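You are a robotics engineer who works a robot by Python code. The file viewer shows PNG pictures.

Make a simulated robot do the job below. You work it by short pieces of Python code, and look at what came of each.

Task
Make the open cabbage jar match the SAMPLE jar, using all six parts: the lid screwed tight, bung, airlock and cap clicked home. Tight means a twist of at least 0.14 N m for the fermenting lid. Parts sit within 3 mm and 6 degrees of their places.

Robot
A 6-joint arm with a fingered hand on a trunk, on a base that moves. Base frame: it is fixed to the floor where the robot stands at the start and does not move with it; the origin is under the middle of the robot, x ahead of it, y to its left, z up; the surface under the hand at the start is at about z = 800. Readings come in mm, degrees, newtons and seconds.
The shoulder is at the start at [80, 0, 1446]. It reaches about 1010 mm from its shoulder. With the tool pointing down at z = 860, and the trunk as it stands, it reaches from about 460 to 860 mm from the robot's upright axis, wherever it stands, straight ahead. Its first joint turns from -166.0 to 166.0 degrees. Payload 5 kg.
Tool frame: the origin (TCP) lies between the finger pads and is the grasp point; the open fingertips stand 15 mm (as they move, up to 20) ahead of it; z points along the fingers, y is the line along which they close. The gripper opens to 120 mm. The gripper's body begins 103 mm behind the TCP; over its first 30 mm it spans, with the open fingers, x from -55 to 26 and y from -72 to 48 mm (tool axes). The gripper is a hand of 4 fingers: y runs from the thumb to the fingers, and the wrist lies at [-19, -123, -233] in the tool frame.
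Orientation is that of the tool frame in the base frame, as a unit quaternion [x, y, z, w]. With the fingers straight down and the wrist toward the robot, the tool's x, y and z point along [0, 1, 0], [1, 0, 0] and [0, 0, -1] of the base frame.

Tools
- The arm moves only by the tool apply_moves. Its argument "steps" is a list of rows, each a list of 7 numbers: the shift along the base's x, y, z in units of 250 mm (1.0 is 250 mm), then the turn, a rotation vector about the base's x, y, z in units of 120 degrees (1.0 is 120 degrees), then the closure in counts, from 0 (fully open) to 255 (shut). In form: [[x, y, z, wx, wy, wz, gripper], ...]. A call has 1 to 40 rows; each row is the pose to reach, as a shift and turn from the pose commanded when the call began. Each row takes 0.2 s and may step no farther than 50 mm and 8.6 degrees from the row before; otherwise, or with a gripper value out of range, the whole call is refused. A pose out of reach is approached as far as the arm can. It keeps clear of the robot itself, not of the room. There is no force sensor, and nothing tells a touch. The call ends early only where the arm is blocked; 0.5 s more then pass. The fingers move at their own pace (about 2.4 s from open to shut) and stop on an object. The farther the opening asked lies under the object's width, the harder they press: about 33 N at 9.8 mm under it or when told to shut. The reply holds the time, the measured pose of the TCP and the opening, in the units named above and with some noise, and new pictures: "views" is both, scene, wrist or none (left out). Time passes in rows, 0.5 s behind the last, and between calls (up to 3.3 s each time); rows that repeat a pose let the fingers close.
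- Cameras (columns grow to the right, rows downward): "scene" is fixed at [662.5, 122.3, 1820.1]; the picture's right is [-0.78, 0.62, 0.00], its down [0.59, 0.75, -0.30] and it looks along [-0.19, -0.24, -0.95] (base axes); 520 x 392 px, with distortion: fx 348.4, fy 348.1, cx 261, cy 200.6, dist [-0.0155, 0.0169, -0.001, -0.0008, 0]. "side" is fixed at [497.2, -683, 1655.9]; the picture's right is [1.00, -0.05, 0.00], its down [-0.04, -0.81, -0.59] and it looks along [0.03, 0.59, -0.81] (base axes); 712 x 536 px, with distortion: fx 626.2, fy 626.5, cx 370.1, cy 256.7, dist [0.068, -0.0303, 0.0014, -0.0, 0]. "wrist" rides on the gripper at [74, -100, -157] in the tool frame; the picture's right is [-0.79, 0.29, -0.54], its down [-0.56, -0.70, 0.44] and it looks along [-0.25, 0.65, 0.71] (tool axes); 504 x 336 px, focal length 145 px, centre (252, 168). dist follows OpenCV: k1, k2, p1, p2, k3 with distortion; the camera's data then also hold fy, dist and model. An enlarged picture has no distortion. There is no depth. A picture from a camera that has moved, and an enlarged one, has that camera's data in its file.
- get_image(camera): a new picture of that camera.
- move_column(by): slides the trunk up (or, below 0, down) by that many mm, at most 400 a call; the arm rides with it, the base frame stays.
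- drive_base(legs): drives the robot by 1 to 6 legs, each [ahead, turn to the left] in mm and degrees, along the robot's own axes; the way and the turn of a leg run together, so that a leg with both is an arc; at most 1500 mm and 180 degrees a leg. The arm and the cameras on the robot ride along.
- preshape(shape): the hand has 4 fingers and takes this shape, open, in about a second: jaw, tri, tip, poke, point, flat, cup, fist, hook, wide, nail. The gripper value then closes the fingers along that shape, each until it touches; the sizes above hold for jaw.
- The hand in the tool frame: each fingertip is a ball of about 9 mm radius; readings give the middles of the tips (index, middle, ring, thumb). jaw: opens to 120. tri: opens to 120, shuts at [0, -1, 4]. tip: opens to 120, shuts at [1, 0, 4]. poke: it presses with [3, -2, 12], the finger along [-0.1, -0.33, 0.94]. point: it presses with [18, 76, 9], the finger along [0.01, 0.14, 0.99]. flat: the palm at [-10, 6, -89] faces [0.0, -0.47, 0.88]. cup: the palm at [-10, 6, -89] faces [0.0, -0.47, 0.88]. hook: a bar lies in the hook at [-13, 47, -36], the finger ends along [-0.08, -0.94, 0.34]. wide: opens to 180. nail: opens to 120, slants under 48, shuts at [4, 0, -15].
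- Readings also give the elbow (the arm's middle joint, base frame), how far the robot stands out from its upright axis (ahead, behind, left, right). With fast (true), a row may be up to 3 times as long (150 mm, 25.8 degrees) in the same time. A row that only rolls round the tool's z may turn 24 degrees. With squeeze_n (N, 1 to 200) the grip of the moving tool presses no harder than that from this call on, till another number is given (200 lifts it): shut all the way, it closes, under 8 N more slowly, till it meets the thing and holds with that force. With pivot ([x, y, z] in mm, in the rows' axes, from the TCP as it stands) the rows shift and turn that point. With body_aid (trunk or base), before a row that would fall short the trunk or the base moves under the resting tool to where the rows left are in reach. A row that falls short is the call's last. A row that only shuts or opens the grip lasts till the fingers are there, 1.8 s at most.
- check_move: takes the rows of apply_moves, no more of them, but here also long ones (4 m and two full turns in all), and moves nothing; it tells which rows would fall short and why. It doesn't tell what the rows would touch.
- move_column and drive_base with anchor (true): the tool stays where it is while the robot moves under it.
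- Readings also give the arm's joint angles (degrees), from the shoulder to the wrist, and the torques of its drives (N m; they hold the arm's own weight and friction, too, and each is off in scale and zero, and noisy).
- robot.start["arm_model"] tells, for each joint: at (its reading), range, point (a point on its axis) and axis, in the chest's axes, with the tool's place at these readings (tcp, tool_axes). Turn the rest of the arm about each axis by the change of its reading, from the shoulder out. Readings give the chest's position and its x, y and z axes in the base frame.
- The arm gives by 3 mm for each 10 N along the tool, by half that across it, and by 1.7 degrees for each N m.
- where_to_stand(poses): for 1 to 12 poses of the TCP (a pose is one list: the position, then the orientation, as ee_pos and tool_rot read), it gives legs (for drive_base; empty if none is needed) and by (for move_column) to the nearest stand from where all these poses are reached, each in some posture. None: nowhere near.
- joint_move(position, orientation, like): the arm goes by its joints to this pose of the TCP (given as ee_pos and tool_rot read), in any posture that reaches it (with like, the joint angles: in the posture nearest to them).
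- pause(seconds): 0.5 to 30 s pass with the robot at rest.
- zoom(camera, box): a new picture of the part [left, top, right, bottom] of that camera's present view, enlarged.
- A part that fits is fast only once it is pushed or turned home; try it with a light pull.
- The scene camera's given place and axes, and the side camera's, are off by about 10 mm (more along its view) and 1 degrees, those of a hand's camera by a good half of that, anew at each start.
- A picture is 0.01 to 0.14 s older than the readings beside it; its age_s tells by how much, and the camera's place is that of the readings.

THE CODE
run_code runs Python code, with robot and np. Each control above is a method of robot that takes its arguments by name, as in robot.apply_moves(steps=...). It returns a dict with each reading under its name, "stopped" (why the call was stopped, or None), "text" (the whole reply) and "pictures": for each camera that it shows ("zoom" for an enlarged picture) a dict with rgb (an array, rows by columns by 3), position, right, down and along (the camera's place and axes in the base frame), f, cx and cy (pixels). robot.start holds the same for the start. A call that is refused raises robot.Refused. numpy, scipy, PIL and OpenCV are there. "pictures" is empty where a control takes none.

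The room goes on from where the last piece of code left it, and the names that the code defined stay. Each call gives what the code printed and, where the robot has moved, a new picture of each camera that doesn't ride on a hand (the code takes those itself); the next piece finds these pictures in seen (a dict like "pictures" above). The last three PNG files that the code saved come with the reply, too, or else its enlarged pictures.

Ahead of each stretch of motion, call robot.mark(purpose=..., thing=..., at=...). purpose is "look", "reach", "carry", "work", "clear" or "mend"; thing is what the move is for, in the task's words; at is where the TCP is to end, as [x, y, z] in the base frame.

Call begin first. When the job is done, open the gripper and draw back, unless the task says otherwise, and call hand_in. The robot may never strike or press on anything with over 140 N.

Request:
begin()

```text
The code runs in /workdir/runs/start0.
t: 0.0
ee_pos: [558.0, -447.4, 1119.6]
tool_rot: [0.707, 0.707, 0.0, 0.001]
grip_width: 119.4
shape: jaw
fingertips: [[7.7, 68.2, 4.3], [-13.9, 68.8, 5.0], [-36.2, 68.6, -0.1], [-0.3, -69.7, 2.3]]
joint angles: [52.8, 41.5, 0.0, 87.8, 29.5, -103.0, -39.3]
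joint torques: [0.51, 26.66, 1.89, 9.96, 0.88, 0.95, -0.01]
elbow: [258.7, -238.9, 1167.6]
trunk travel left (down, up): [-725.0, 115.0]
robot x, y, heading: [-1.7, 2.8, -0.0]
stands out: [649.0, 296.0, 338.0, 522.0]
chest position: [-0.0, -0.5, 1445.4]
chest axes: [[1.0, 0.0, -0.0001], [0.0, 1.0, 0.0002], [0.0001, -0.0002, 1.0]]
at 0 s; pictures: scene, side
```

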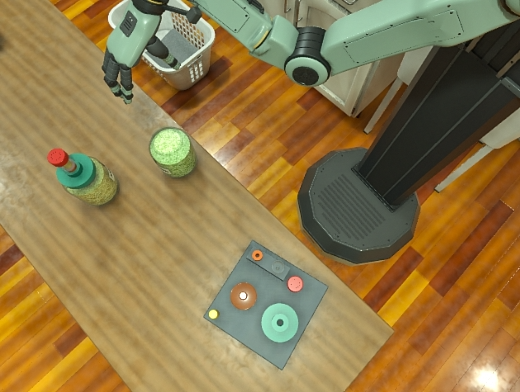

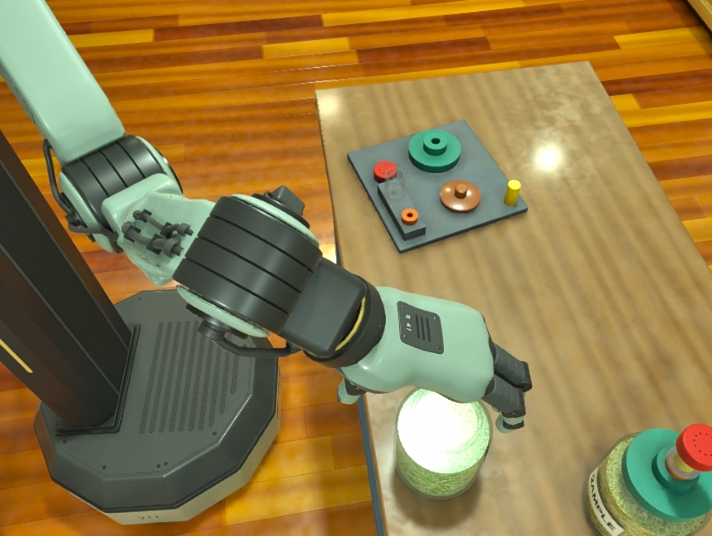

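```python
import json
print({k:v for k,v in robot.start.items() if k not in ('pictures',)})
for k,p in robot.start['pictures'].items():
    print(k,{a:b for a,b in p.items() if a!='rgb'})
from PIL import Image
def save(p,name):
    Image.fromarray(np.asarray(p['rgb']).astype(np.uint8)).save(name)
z1=robot.zoom(camera='side',box=[340,110,540,260])
print(z1['text'])
save(z1['pictures']['zoom'],'a.png')
z2=robot.zoom(camera='side',box=[560,400,712,536]);save(z2['pictures']['zoom'],'b.png')
z3=robot.zoom(camera='scene',box=[190,230,340,375]);save(z3['pictures']['zoom'],'c.png')
print({a:b for a,b in z3['pictures']['zoom'].items() if a!='rgb'}, z3['pictures']['zoom']['rgb'].shape)
```

```text
{'stopped': None, 'text': 't: 0.0\nee_pos: [558.0, -447.4, 1119.6]\ntool_rot: [0.707, 0.707, 0.0, 0.001]\ngrip_width: 119.4\nshape: jaw\nfingertips: [[7.7, 68.2, 4.3], [-13.9, 68.8, 5.0], [-36.2, 68.6, -0.1], [-0.3, -69.7, 2.3]]\njoint angles: [52.8, 41.5, 0.0, 87.8, 29.5, -103.0, -39.3]\njoint torques: [0.51, 26.66, 1.89, 9.96, 0.88, 0.95, -0.01]\nelbow: [258.7, -238.9, 1167.6]\ntrunk travel left (down, up): [-725.0, 115.0]\nrobot x, y, heading: [-1.7, 2.8, -0.0]\nstands out: [649.0, 296.0, 338.0, 522.0]\nchest position: [-0.0, -0.5, 1445.4]\nchest axes: [[1.0, 0.0, -0.0001], [0.0, 1.0, 0.0002], [0.0001, -0.0002, 1.0]]', 't': 0.0, 'ee_pos': [558.0, -447.4, 1119.6], 'tool_rot': [0.707, 0.707, 0.0, 0.001], 'grip_width': 119.4, 'shape': 'jaw', 'fingertips': [[7.7, 68.2, 4.3], [-13.9, 68.8, 5.0], [-36.2, 68.6, -0.1], [-0.3, -69.7, 2.3]], 'joint angles': [52.8, 41.5, 0.0, 87.8, 29.5, -103.0, -39.3], 'joint torques': [0.51, 26.66, 1.89, 9.96, 0.88, 0.95, -0.01], 'elbow': [258.7, -238.9, 1167.6], 'trunk travel left (down, up)': [-725.0, 115.0], 'robot x, y, heading': [-1.7, 2.8, -0.0], 'stands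 out': [649.0, 296.0, 338.0, 522.0], 'chest position': [-0.0, -0.5, 1445.4], 'chest axes': [[1.0, 0.0, -0.0001], [0.0, 1.0, 0.0002], [0.0001, -0.0002, 1.0]], 'arm_model': {'at': [52.84, 41.46, 0.0, 87.83, 29.46, -102.97, -39.27], 'range': [[-164.0, 164.0], [-66.0, 124.0], [0.0, 0.0], [2.0, 147.0], [-164.0, 164.0], [-115.0, 115.0], [-172.0, 172.0]], 'point': [[79.9, 0.3, 105.1], [79.9, 0.2, 0.1], [128.7, -64.2, -91.4], [260.3, -237.7, -279.3], [325.9, -324.3, -240.4], [434.0, -466.9, -94.0], [476.1, -466.9, -149.9]], 'axis': [[0.0001, -0.0002, -1.0], [-0.7969, -0.6041, 0.0], [0.0, 0.0, 0.0], [-0.7969, -0.6041, 0.0], [0.4675, -0.6167, 0.6334], [-0.5057, -0.7742, -0.3806], [0.6017, -0.0004, -0.7987]], 'slides': [False, False, False, False, False, False, False], 'tcp': [556.9, -447.5, -327.0], 'tool_axes': [[0.0001, 1.0, -0.0004], [1.0, -0.0001, -0.0002], [-0.0002, -0.0004, -1.0]]}}
scene {'position': array([ 662.5,  122.3, 1820.1]), 'right': array([-0.7821,  0.6231,  0.    ]), 'down': array([ 0.5937,  0.7452, -0.3038]), 'along': array([-0.1893, -0.2376, -0.9527]), 'f': 348.4, 'cx': 261.0, 'cy': 200.6, 'fy': 348.1, 'dist': array([-0.0155,  0.0169, -0.001 , -0.0008,  0.    ]), 'model': 'radial', 'age_s': 0.046}
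wrist {'position': array([ 457. , -373.5, 1274.7]), 'right': array([ 0.2872, -0.7895,  0.5425]), 'down': array([-0.7008, -0.5592, -0.4429]), 'along': array([ 0.653, -0.253, -0.714]), 'f': 144.7, 'cx': 252.0, 'cy': 168.0, 'age_s': 0.014}
side {'position': array([ 497.2, -683. , 1655.9]), 'right': array([ 0.9986, -0.0528,  0.    ]), 'down': array([-0.0427, -0.8075, -0.5883]), 'along': array([ 0.031 ,  0.5875, -0.8086]), 'f': 626.2, 'cx': 370.1, 'cy': 256.7, 'fy': 626.5, 'dist': array([ 0.068 , -0.0303,  0.0014, -0.    ,  0.    ]), 'model': 'radial', 'age_s': 0.023}
3.57 times; it has an f, cx and cy of its own
{'position': array([ 662.5,  122.3, 1820.1]), 'right': array([-0.7821,  0.6231,  0.    ]), 'down': array([ 0.5937,  0.7452, -0.3038]), 'along': array([-0.1893, -0.2376, -0.9527]), 'f': 934.6, 'cx': 248.8, 'cy': -79.1, 'age_s': 0.046} (392, 520, 3)
at 0 s; pictures: a.png, b.png, c.png
```

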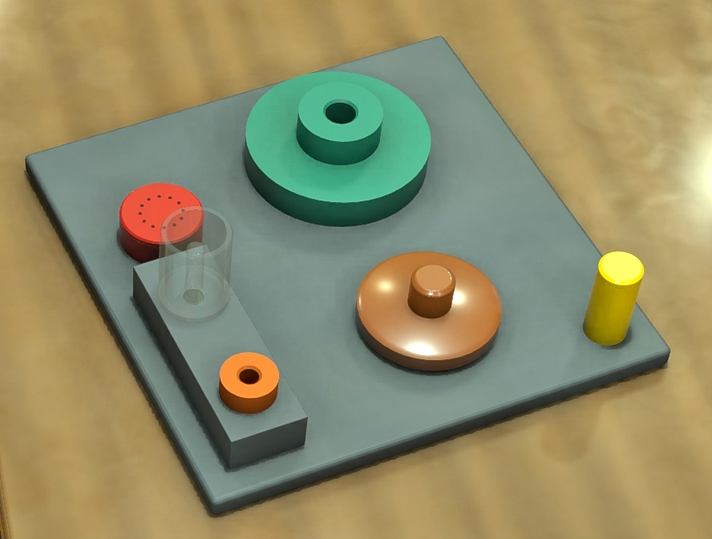

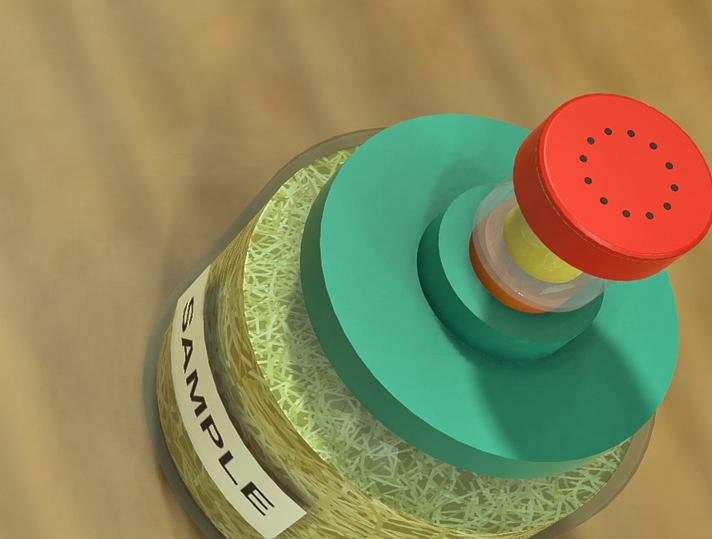

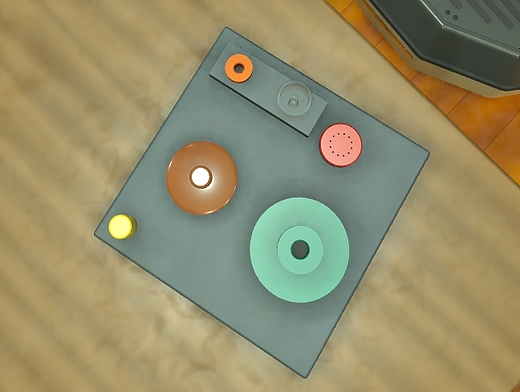

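```python
def Z(cam,box,name=None,scale=1):
    p=robot.zoom(camera=cam,box=box)['pictures']['zoom']
    if name:
        im=Image.fromarray(np.asarray(p['rgb']).astype(np.uint8))
        if scale!=1: im=im.resize((int(im.width*scale),int(im.height*scale)),Image.LANCZOS)
        im.save(name)
    return p
Z('scene',[35,135,135,215],'a.png',2)
Z('scene',[130,115,215,190],'b.png',2)
w=robot.get_image(camera='wrist')['pictures']['wrist']
Image.fromarray(w['rgb']).resize((1008,672),Image.LANCZOS).save('c.png')
```

```text
at 0 s; pictures: a.png, b.png, c.png
```

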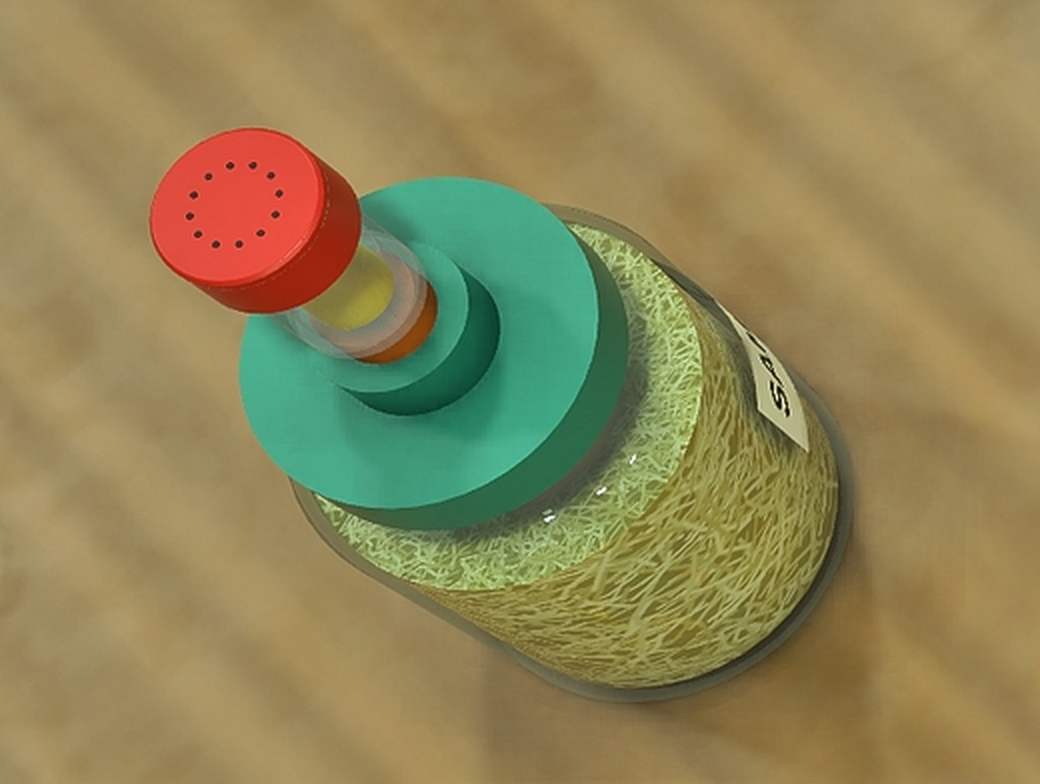

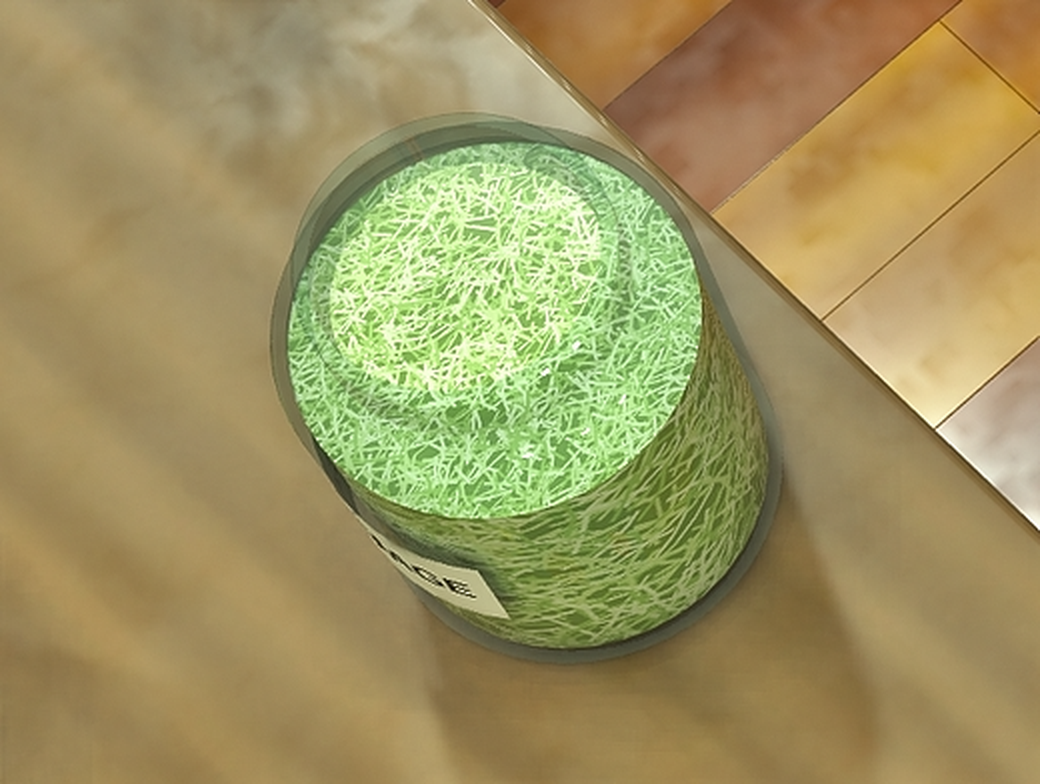

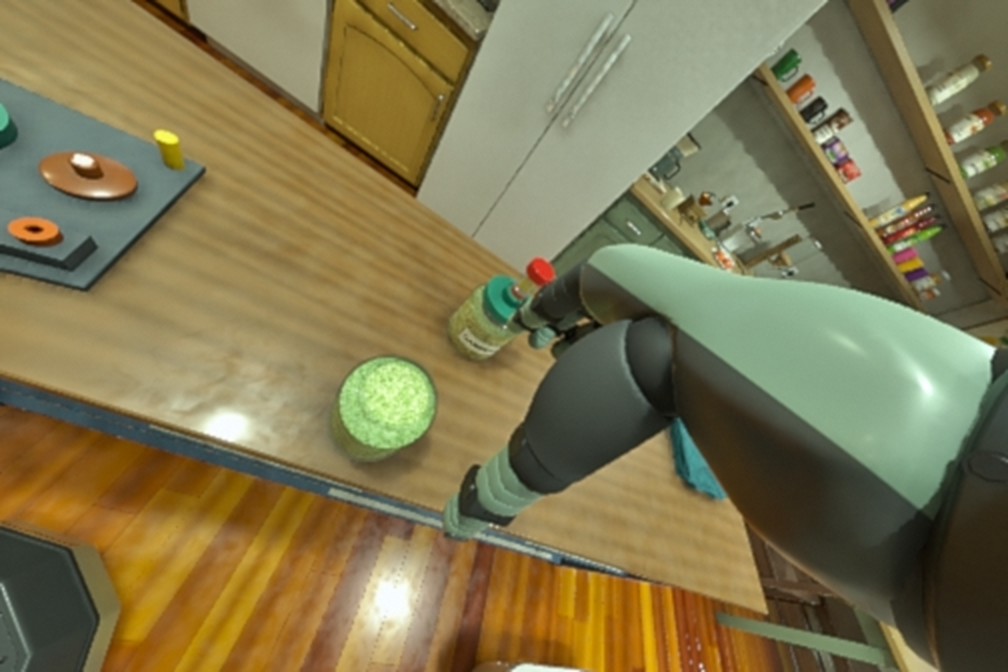

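```python
Z('wrist',[215,115,305,190],'a.png',2)
Z('wrist',[145,168,240,240],'b.png',2)
Z('side',[375,370,515,510],'c.png',1.5)
```

```text
at 0 s; pictures: a.png, b.png, c.png
```

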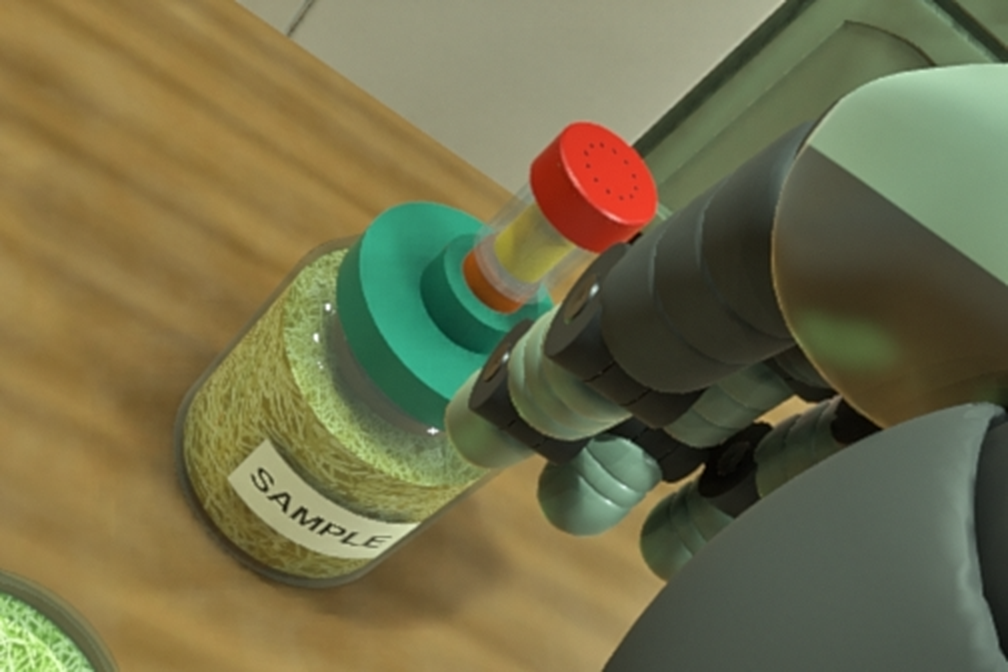

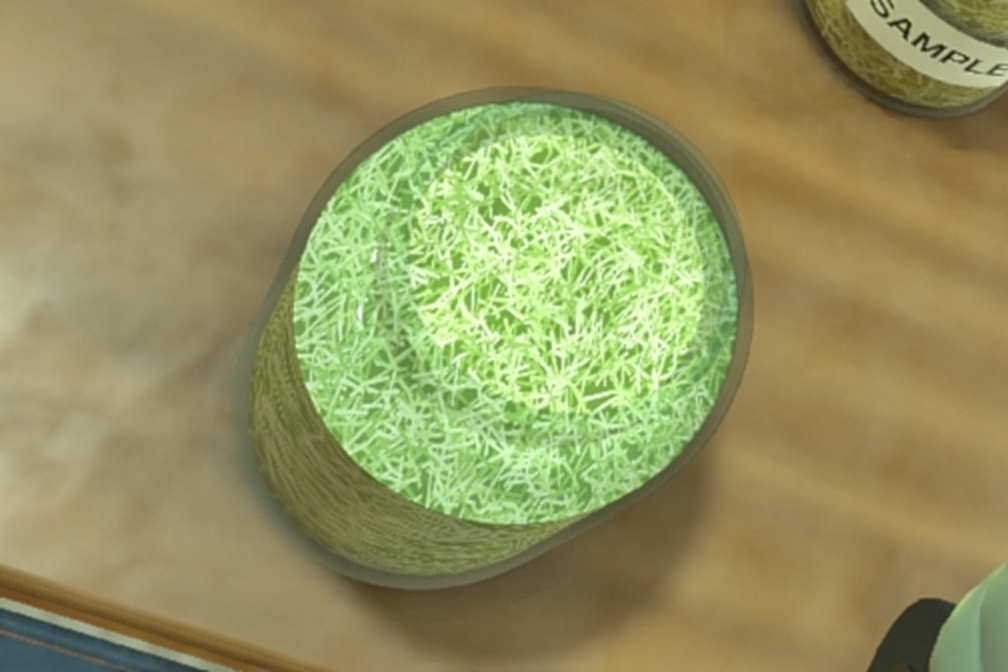

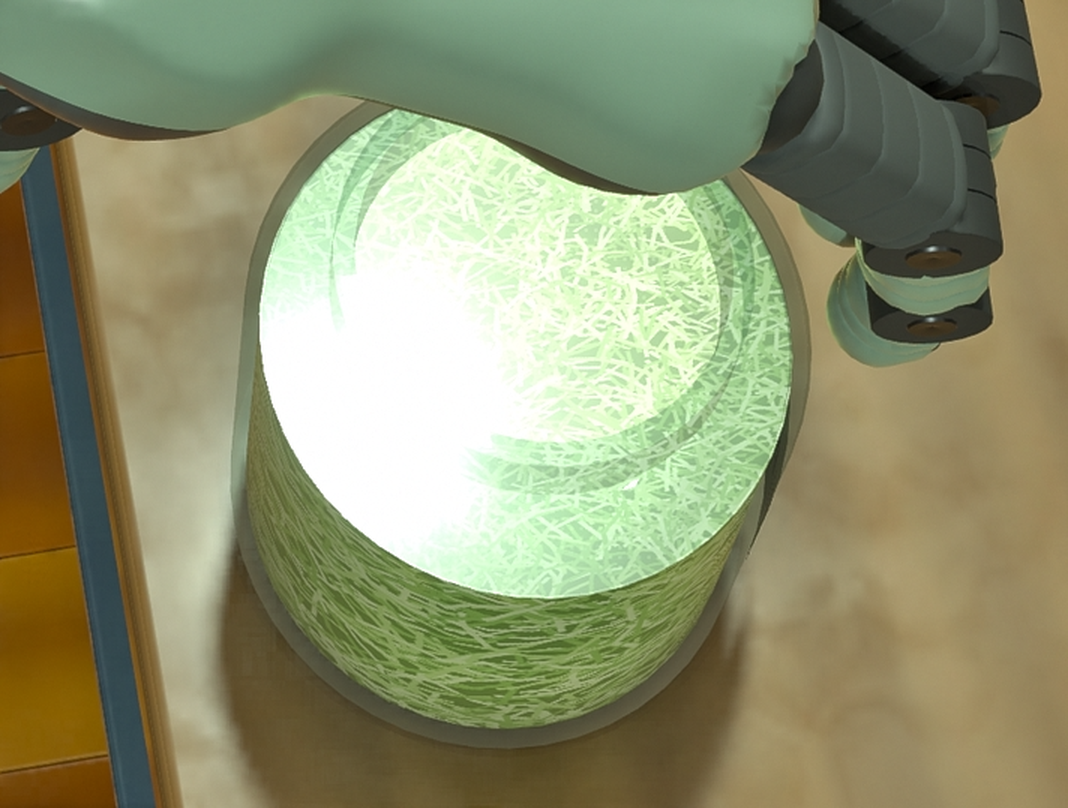

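```python
S0={}
def ZS(key,cam,c,zoomf=6,name=None,scale=1):
    W,H={'scene':(520,392),'side':(712,536),'wrist':(504,336)}[cam]
    w,h=W/zoomf,H/zoomf
    l=min(max(c[0]-w/2,0),W-w); t=min(max(c[1]-h/2,0),H-h)
    p=Z(cam,[l,t,l+w,t+h],name,scale)
    S0[key]=p
    return p
p=ZS('side_rack','side',(400,200),6,'a.png',1.5)
p=ZS('side_w','side',(482,190),6,'b.png',1.5)
p=ZS('side_lid','side',(435,152),6,'c.png',1.5)
for k,p in S0.items(): print(k,p['f'],p['cx'],p['cy'],p['rgb'].shape)
```

```text
side_rack 3763.0 176.4 609.4 (539, 712, 3)
side_w 3781.5 -316.9 671.0 (539, 712, 3)
side_lid 3768.3 -33.5 897.4 (539, 712, 3)
at 0 s; pictures: a.png, b.png, c.png
```

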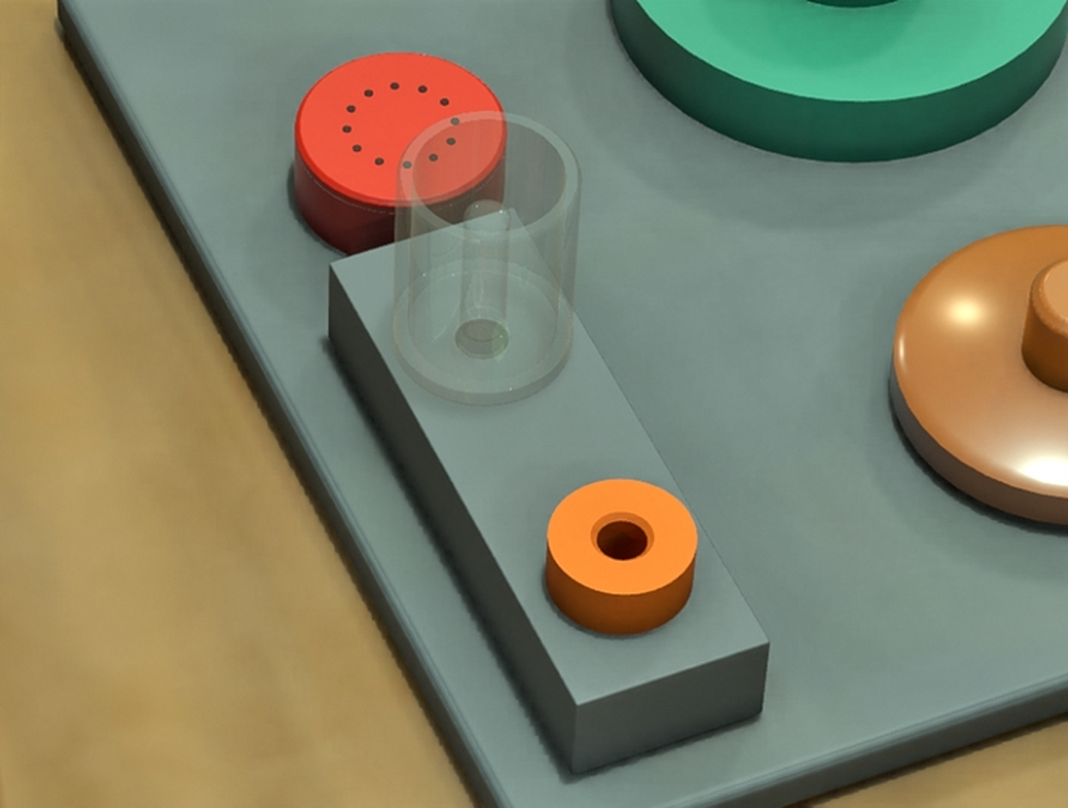

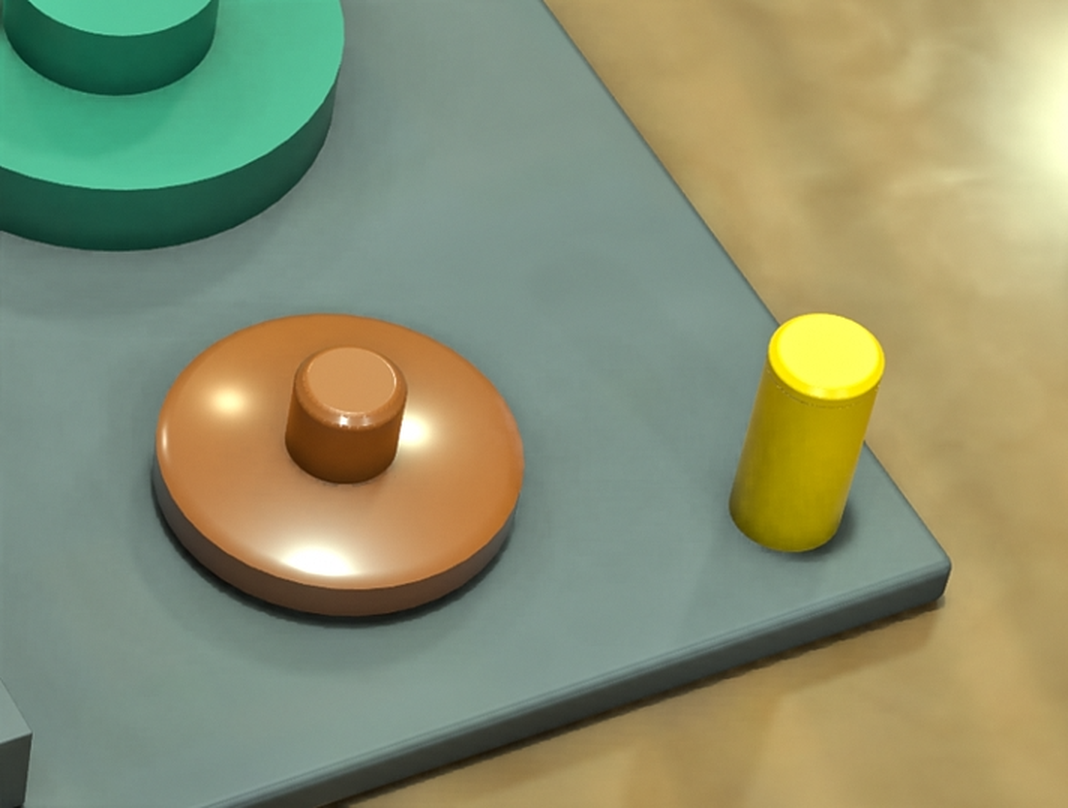

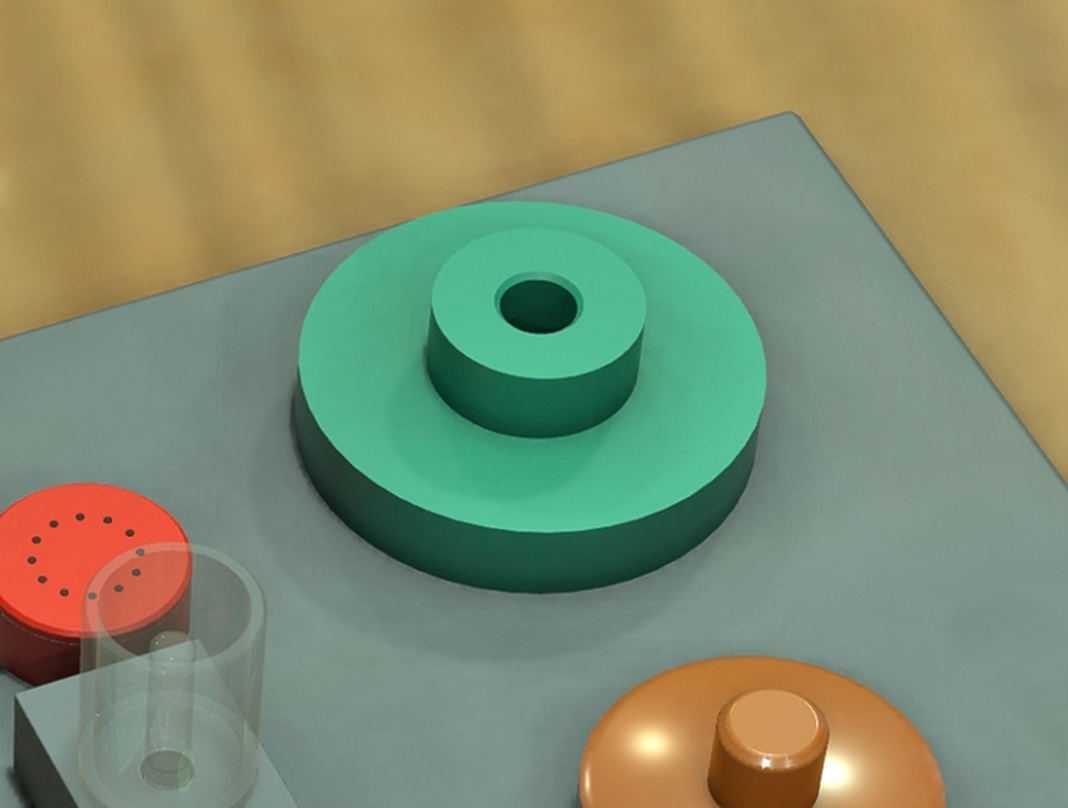

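```python
p=ZS('sc_rack','scene',(277,270),6,'a.png',2)
p=ZS('sc_w','scene',(245,308),5,'b.png',2)
p=ZS('wr_tray','wrist',(52,95),4,'c.png',2)
```

```text
at 0 s; pictures: a.png, b.png, c.png
```

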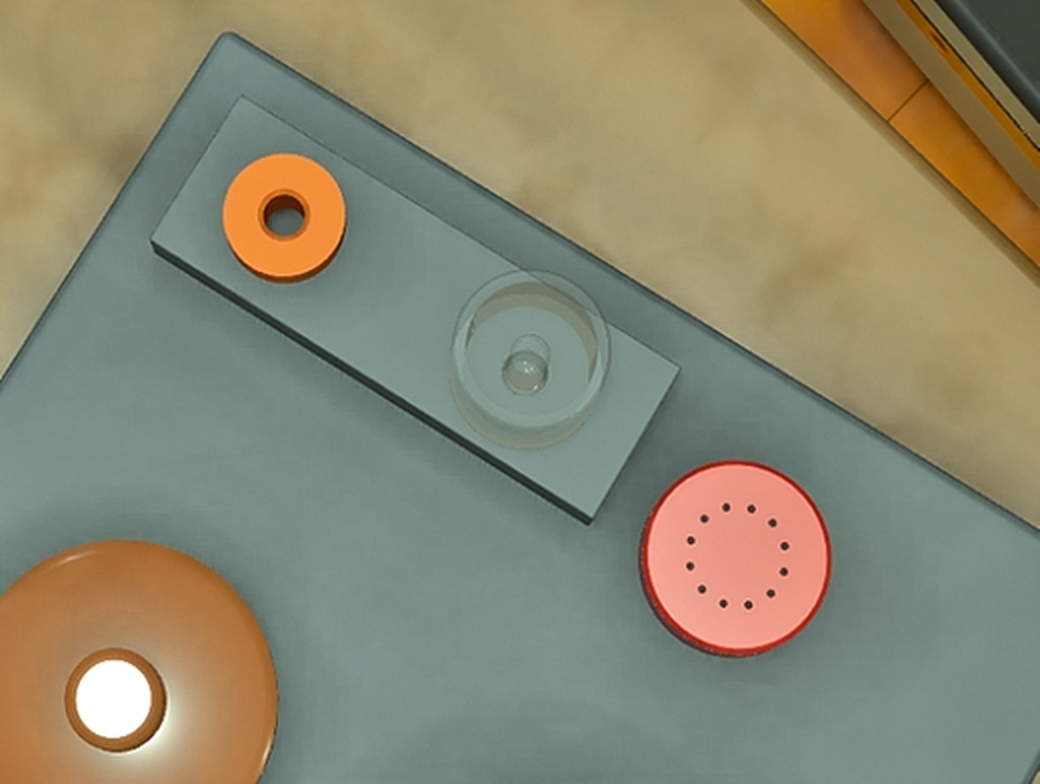

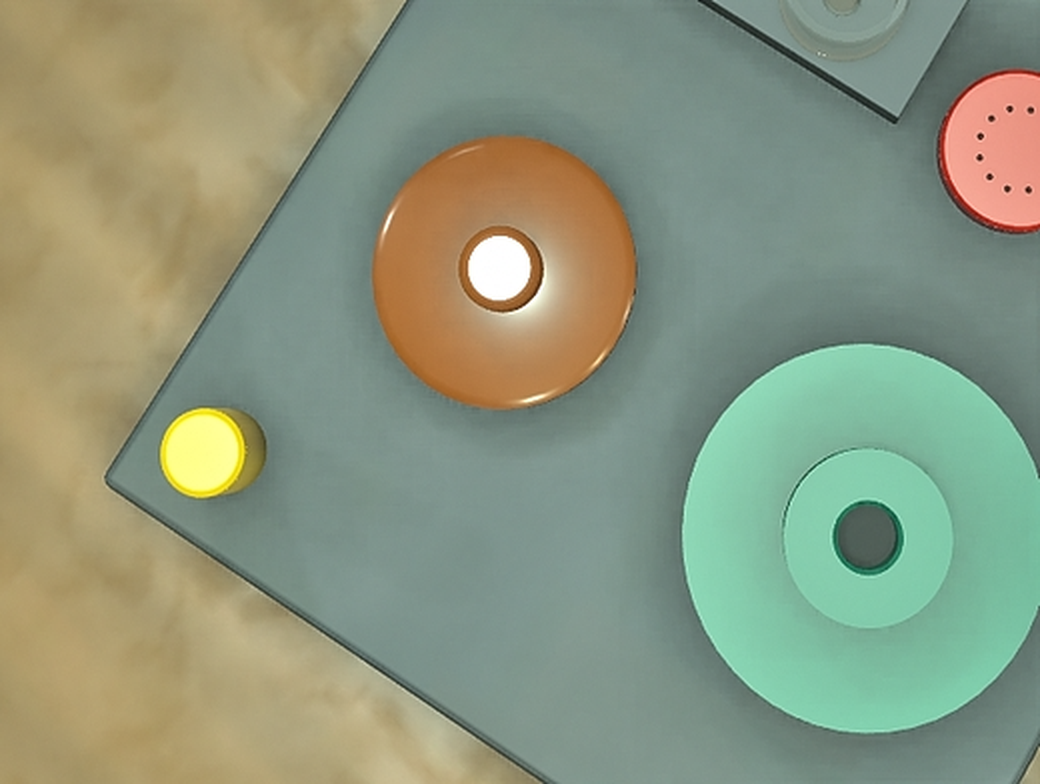

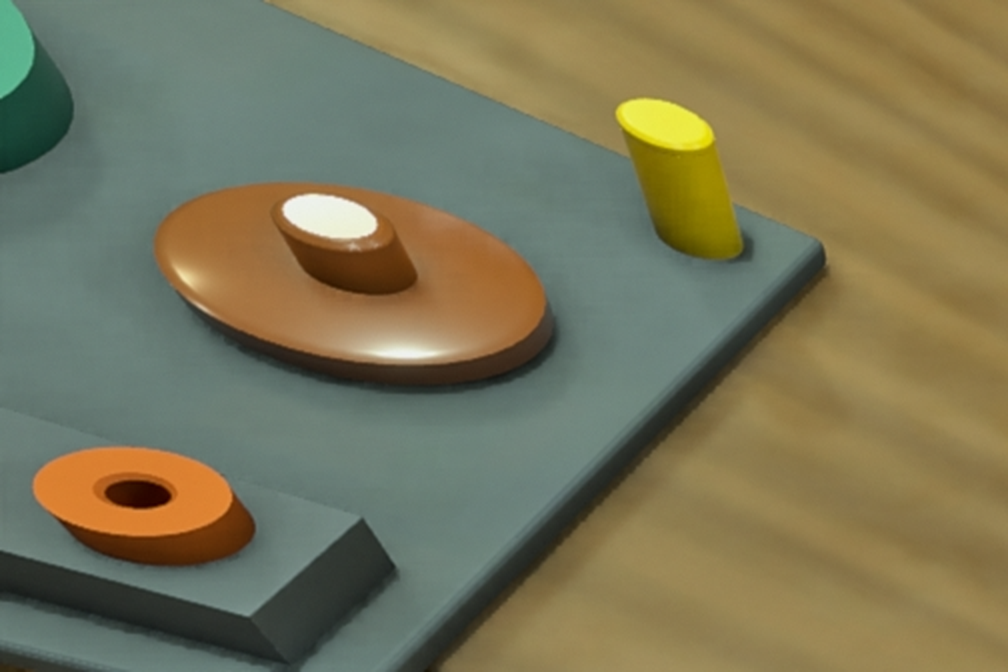

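```python
from scipy.spatial.transform import Rotation as Rot
from scipy.optimize import least_squares
import cv2
def camR(p): 
    M=np.array([p['right'],p['down'],p['along']],float).T
    U,_,Vt=np.linalg.svd(M); return U@Vt
def ray(p,uv,s=1):
    u=(uv[0]+0.5)/s-0.5; v=(uv[1]+0.5)/s-0.5
    d=camR(p)@np.array([(u-p['cx'])/p['f'],(v-p['cy'])/p['f'],1]); return np.array(p['position'],float),d/np.linalg.norm(d)
def tri(rs):
    A=np.zeros((3,3));b=np.zeros(3)
    for o,d in rs:
        M=np.eye(3)-np.outer(d,d);A+=M;b+=M@o
    X=np.linalg.solve(A,b)
    return X,[np.linalg.norm(np.cross(X-o,d)) for o,d in rs]
np.set_printoptions(precision=2,suppress=True,linewidth=160)
obs={
'cap':[('side_rack',(401,125.5),1.5),('sc_rack',(737.5,556),2)],
'bung':[('side_rack',(622,536),1.5),('sc_rack',(284,214.5),2),('wr_tray',(134,490),2)],
'r1':[('side_rack',(331,265),1.5),('sc_rack',(680,368),2)],
'r2':[('side_rack',(514,209),1.5),('sc_rack',(590,519),2)],
'r3':[('side_rack',(769,643),1.5),('sc_rack',(151,240),2),('wr_tray',(362,517),2)],
'r4':[('side_rack',(578,705),1.5),('sc_rack',(242,96),2),('wr_tray',(249,617),2)],
'knob':[('side_w',(350,381),1.5),('sc_w',(499,268),2),('wr_tray',(330,216),2)],
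'float':[('side_w',(827,351),1.5),('sc_w',(200,452),2),('wr_tray',(665,122),2)],
'lid':[('side_lid',(539.5,302),1.5),('sc_w',(868,538),2)],
'air':[('side_rack',(489,178),1.5),('sc_rack',(531,349),2)],
}
for k,o in obs.items():
    print(k,*tri([ray(S0[a],b,c) for a,b,c in o]))
    if len(o)==3: print('   ',*tri([ray(S0[a],b,c) for a,b,c in o[:2]]))
p=ZS('sc_jar','scene',(172,152),6,'a.png',2)
p=ZS('sc_hand','scene',(140,70),4,'b.png',2)
p=ZS('sc_samp','scene',(83,177),6)
p=ZS('side_jar','side',(443,442),4.5)
p=ZS('side_samp','side',(650,480),4.5)
p=ZS('wr_jar','wrist',(192,204),5)
p=ZS('wr_samp','wrist',(255,155),5)
p=ZS('side_hand','side',(437,400),3,'c.png',1.5)
```

```text
cap [554.68 121.69 824.08] [np.float64(12.970282146261734), np.float64(12.97028214626187)]
bung [589.14  -4.51 845.51] [np.float64(11.6241501761265), np.float64(12.243080587325657), np.float64(2.3384579823177534)]
    [588.49  -4.57 842.11] [np.float64(11.811150628291507), np.float64(11.81115062829141)]
r1 [537.9   80.26 828.51] [np.float64(12.989986946073115), np.float64(12.9899869460729)]
r2 [575.97  93.86 827.45] [np.float64(12.351740138455051), np.float64(12.351740138455133)]
r3 [616.26 -21.24 832.36] [np.float64(11.283857641447664), np.float64(12.10780105093685), np.float64(2.483636692635185)]
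    [615.59 -21.31 828.77] [np.float64(11.560330074152448), np.float64(11.560330074152683)]
r4 [578.65 -34.69 832.77] [np.float64(11.692383099728456), np.float64(12.604387907001646), np.float64(2.0593547137522443)]
    [577.91 -34.77 830.03] [np.float64(12.068754078931388), np.float64(12.068754078931438)]
knob [686.37  56.56 841.38] [np.float64(11.04688225929465), np.float64(11.309870359052745), np.float64(3.3820343531653796)]
    [686.16  56.86 835.78] [np.float64(10.86378677406206), np.float64(10.863786774062012)]
float [775.67  45.46 856.23] [np.float64(9.926304049009465), np.float64(9.97935909481675), np.float64(3.546915289053807)]
    [776.07  45.71 850.29] [np.float64(9.554339606099868), np.float64(9.554339606099559)]
lid [652.6  173.88 838.62] [np.float64(12.046575384865031), np.float64(12.046575384864974)]
air [566.94  58.05 874.59] [np.float64(12.121247046615128), np.float64(12.121247046615114)]
at 0 s; pictures: a.png, b.png, c.png
```

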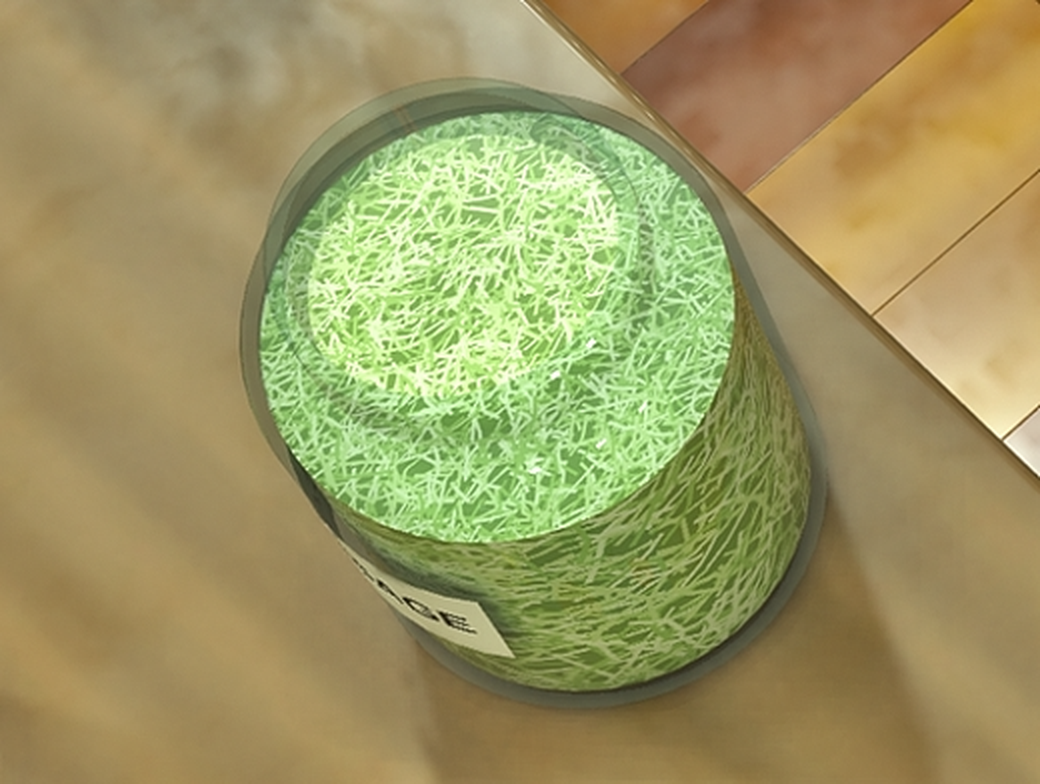

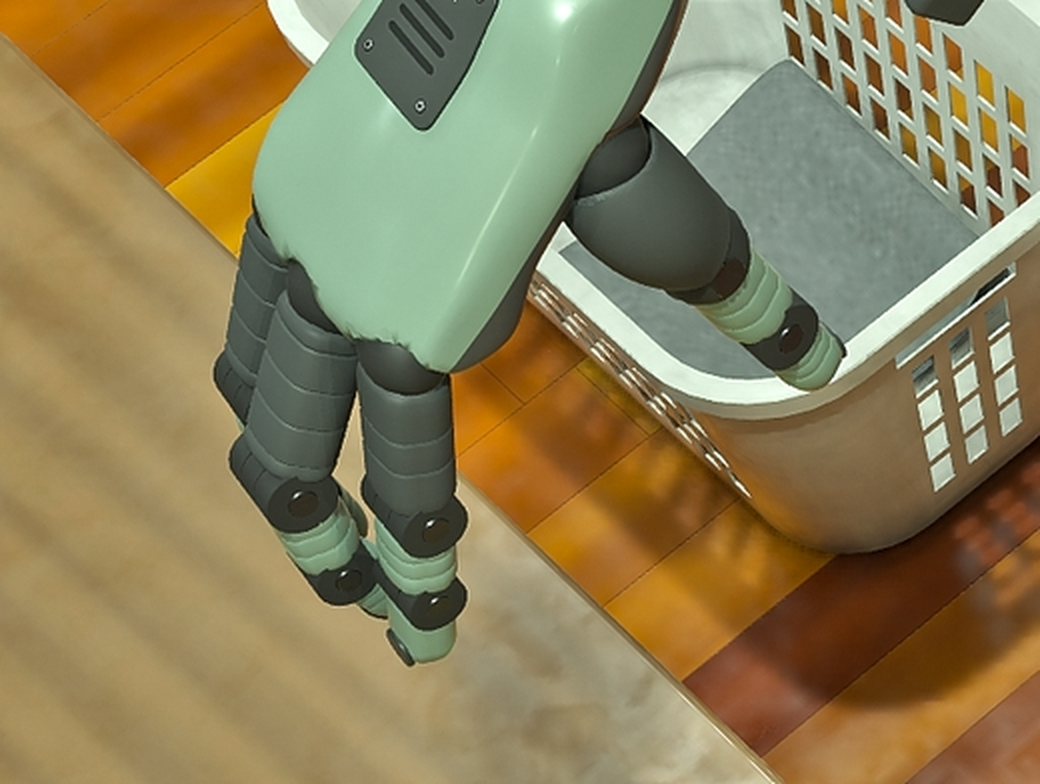

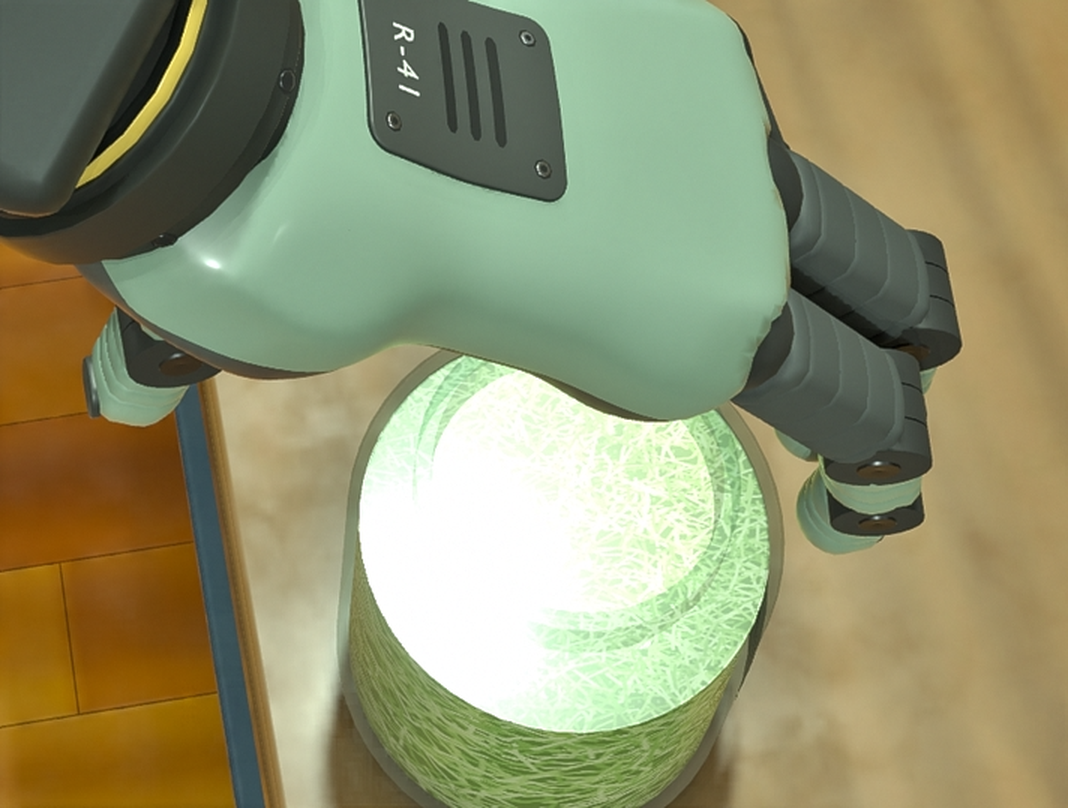

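```python
p=ZS('sc_plate','scene',(130,25),6,'a.png',2)
p=ZS('side_plate','side',(421,327),6,'b.png',1.5)
p=ZS('wr_tips','wrist',(245,215),2.5,'c.png',2)
```

```text
at 0 s; pictures: a.png, b.png, c.png
```

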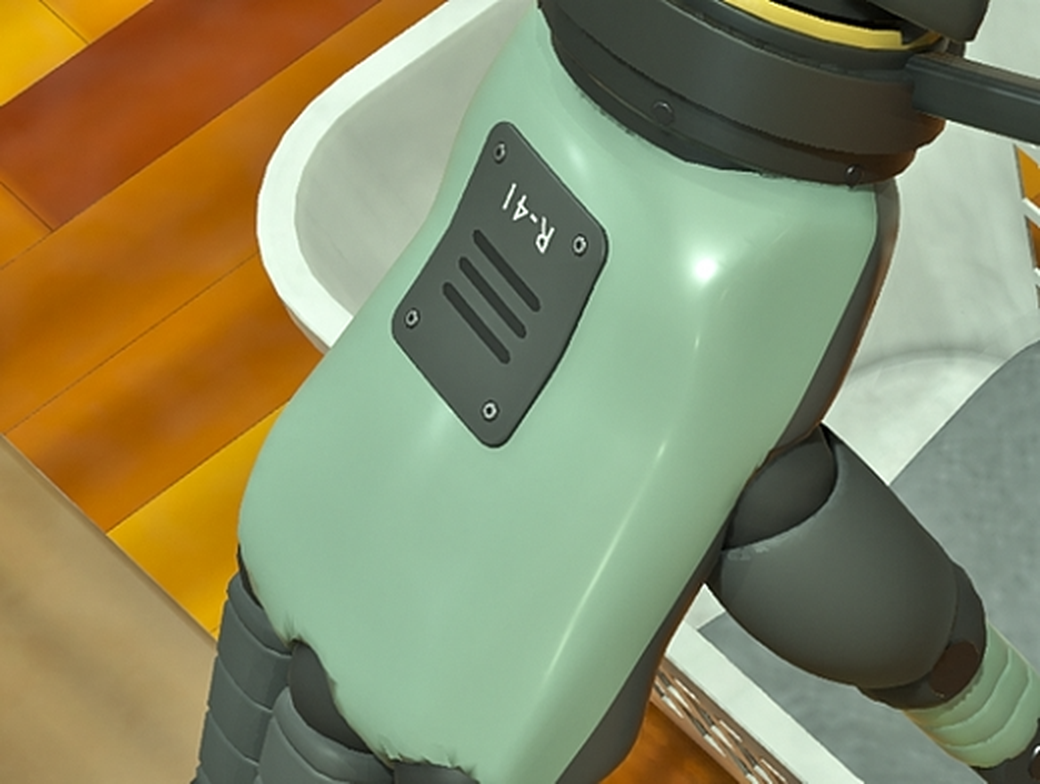

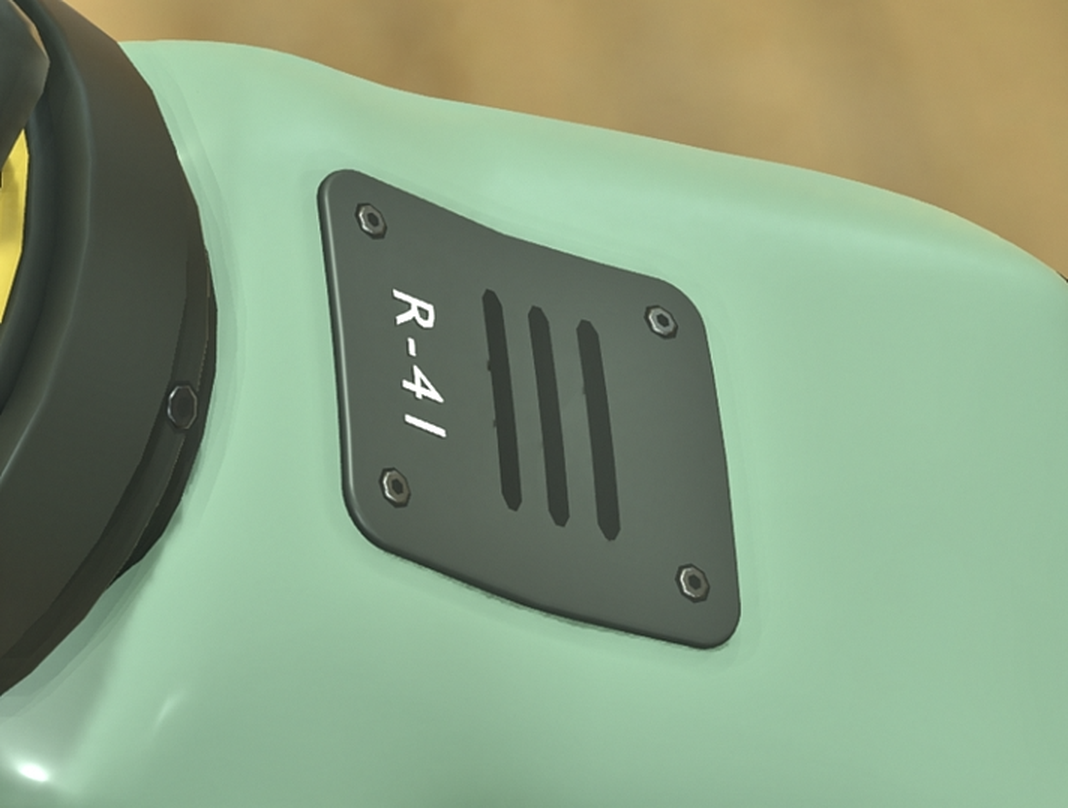

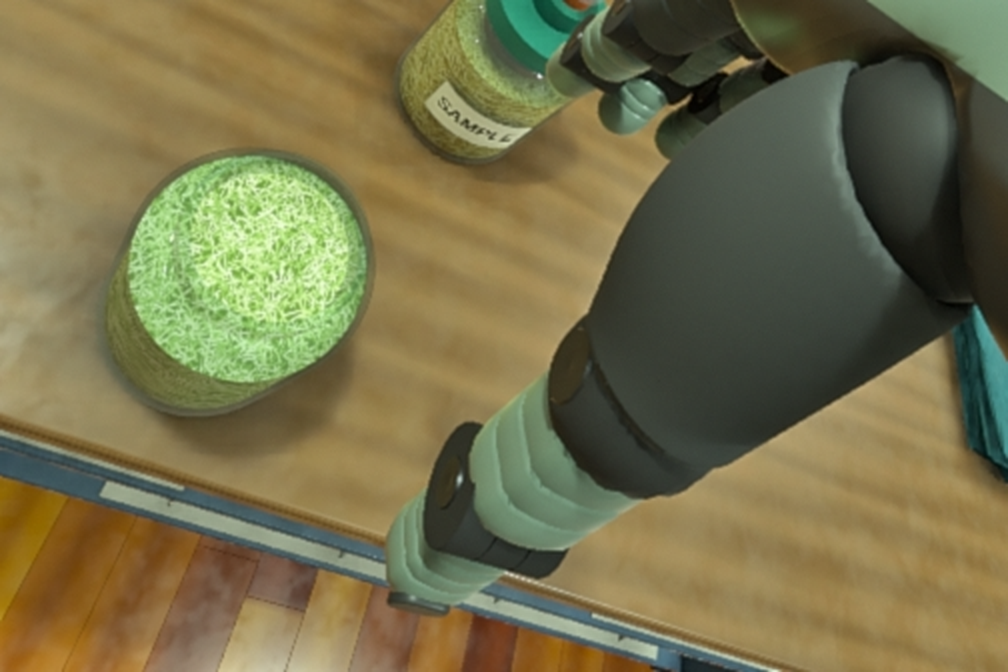

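```python
p=ZS('sc_corner','scene',(370,300),4,'a.png',2)
p=ZS('side_corner','side',(330,120),4,'b.png',1.5)
Image.fromarray(S0['side_samp']['rgb']).resize((1068,808),Image.LANCZOS).save('c.png')
```

```text
at 0 s; pictures: a.png, b.png, c.png
```

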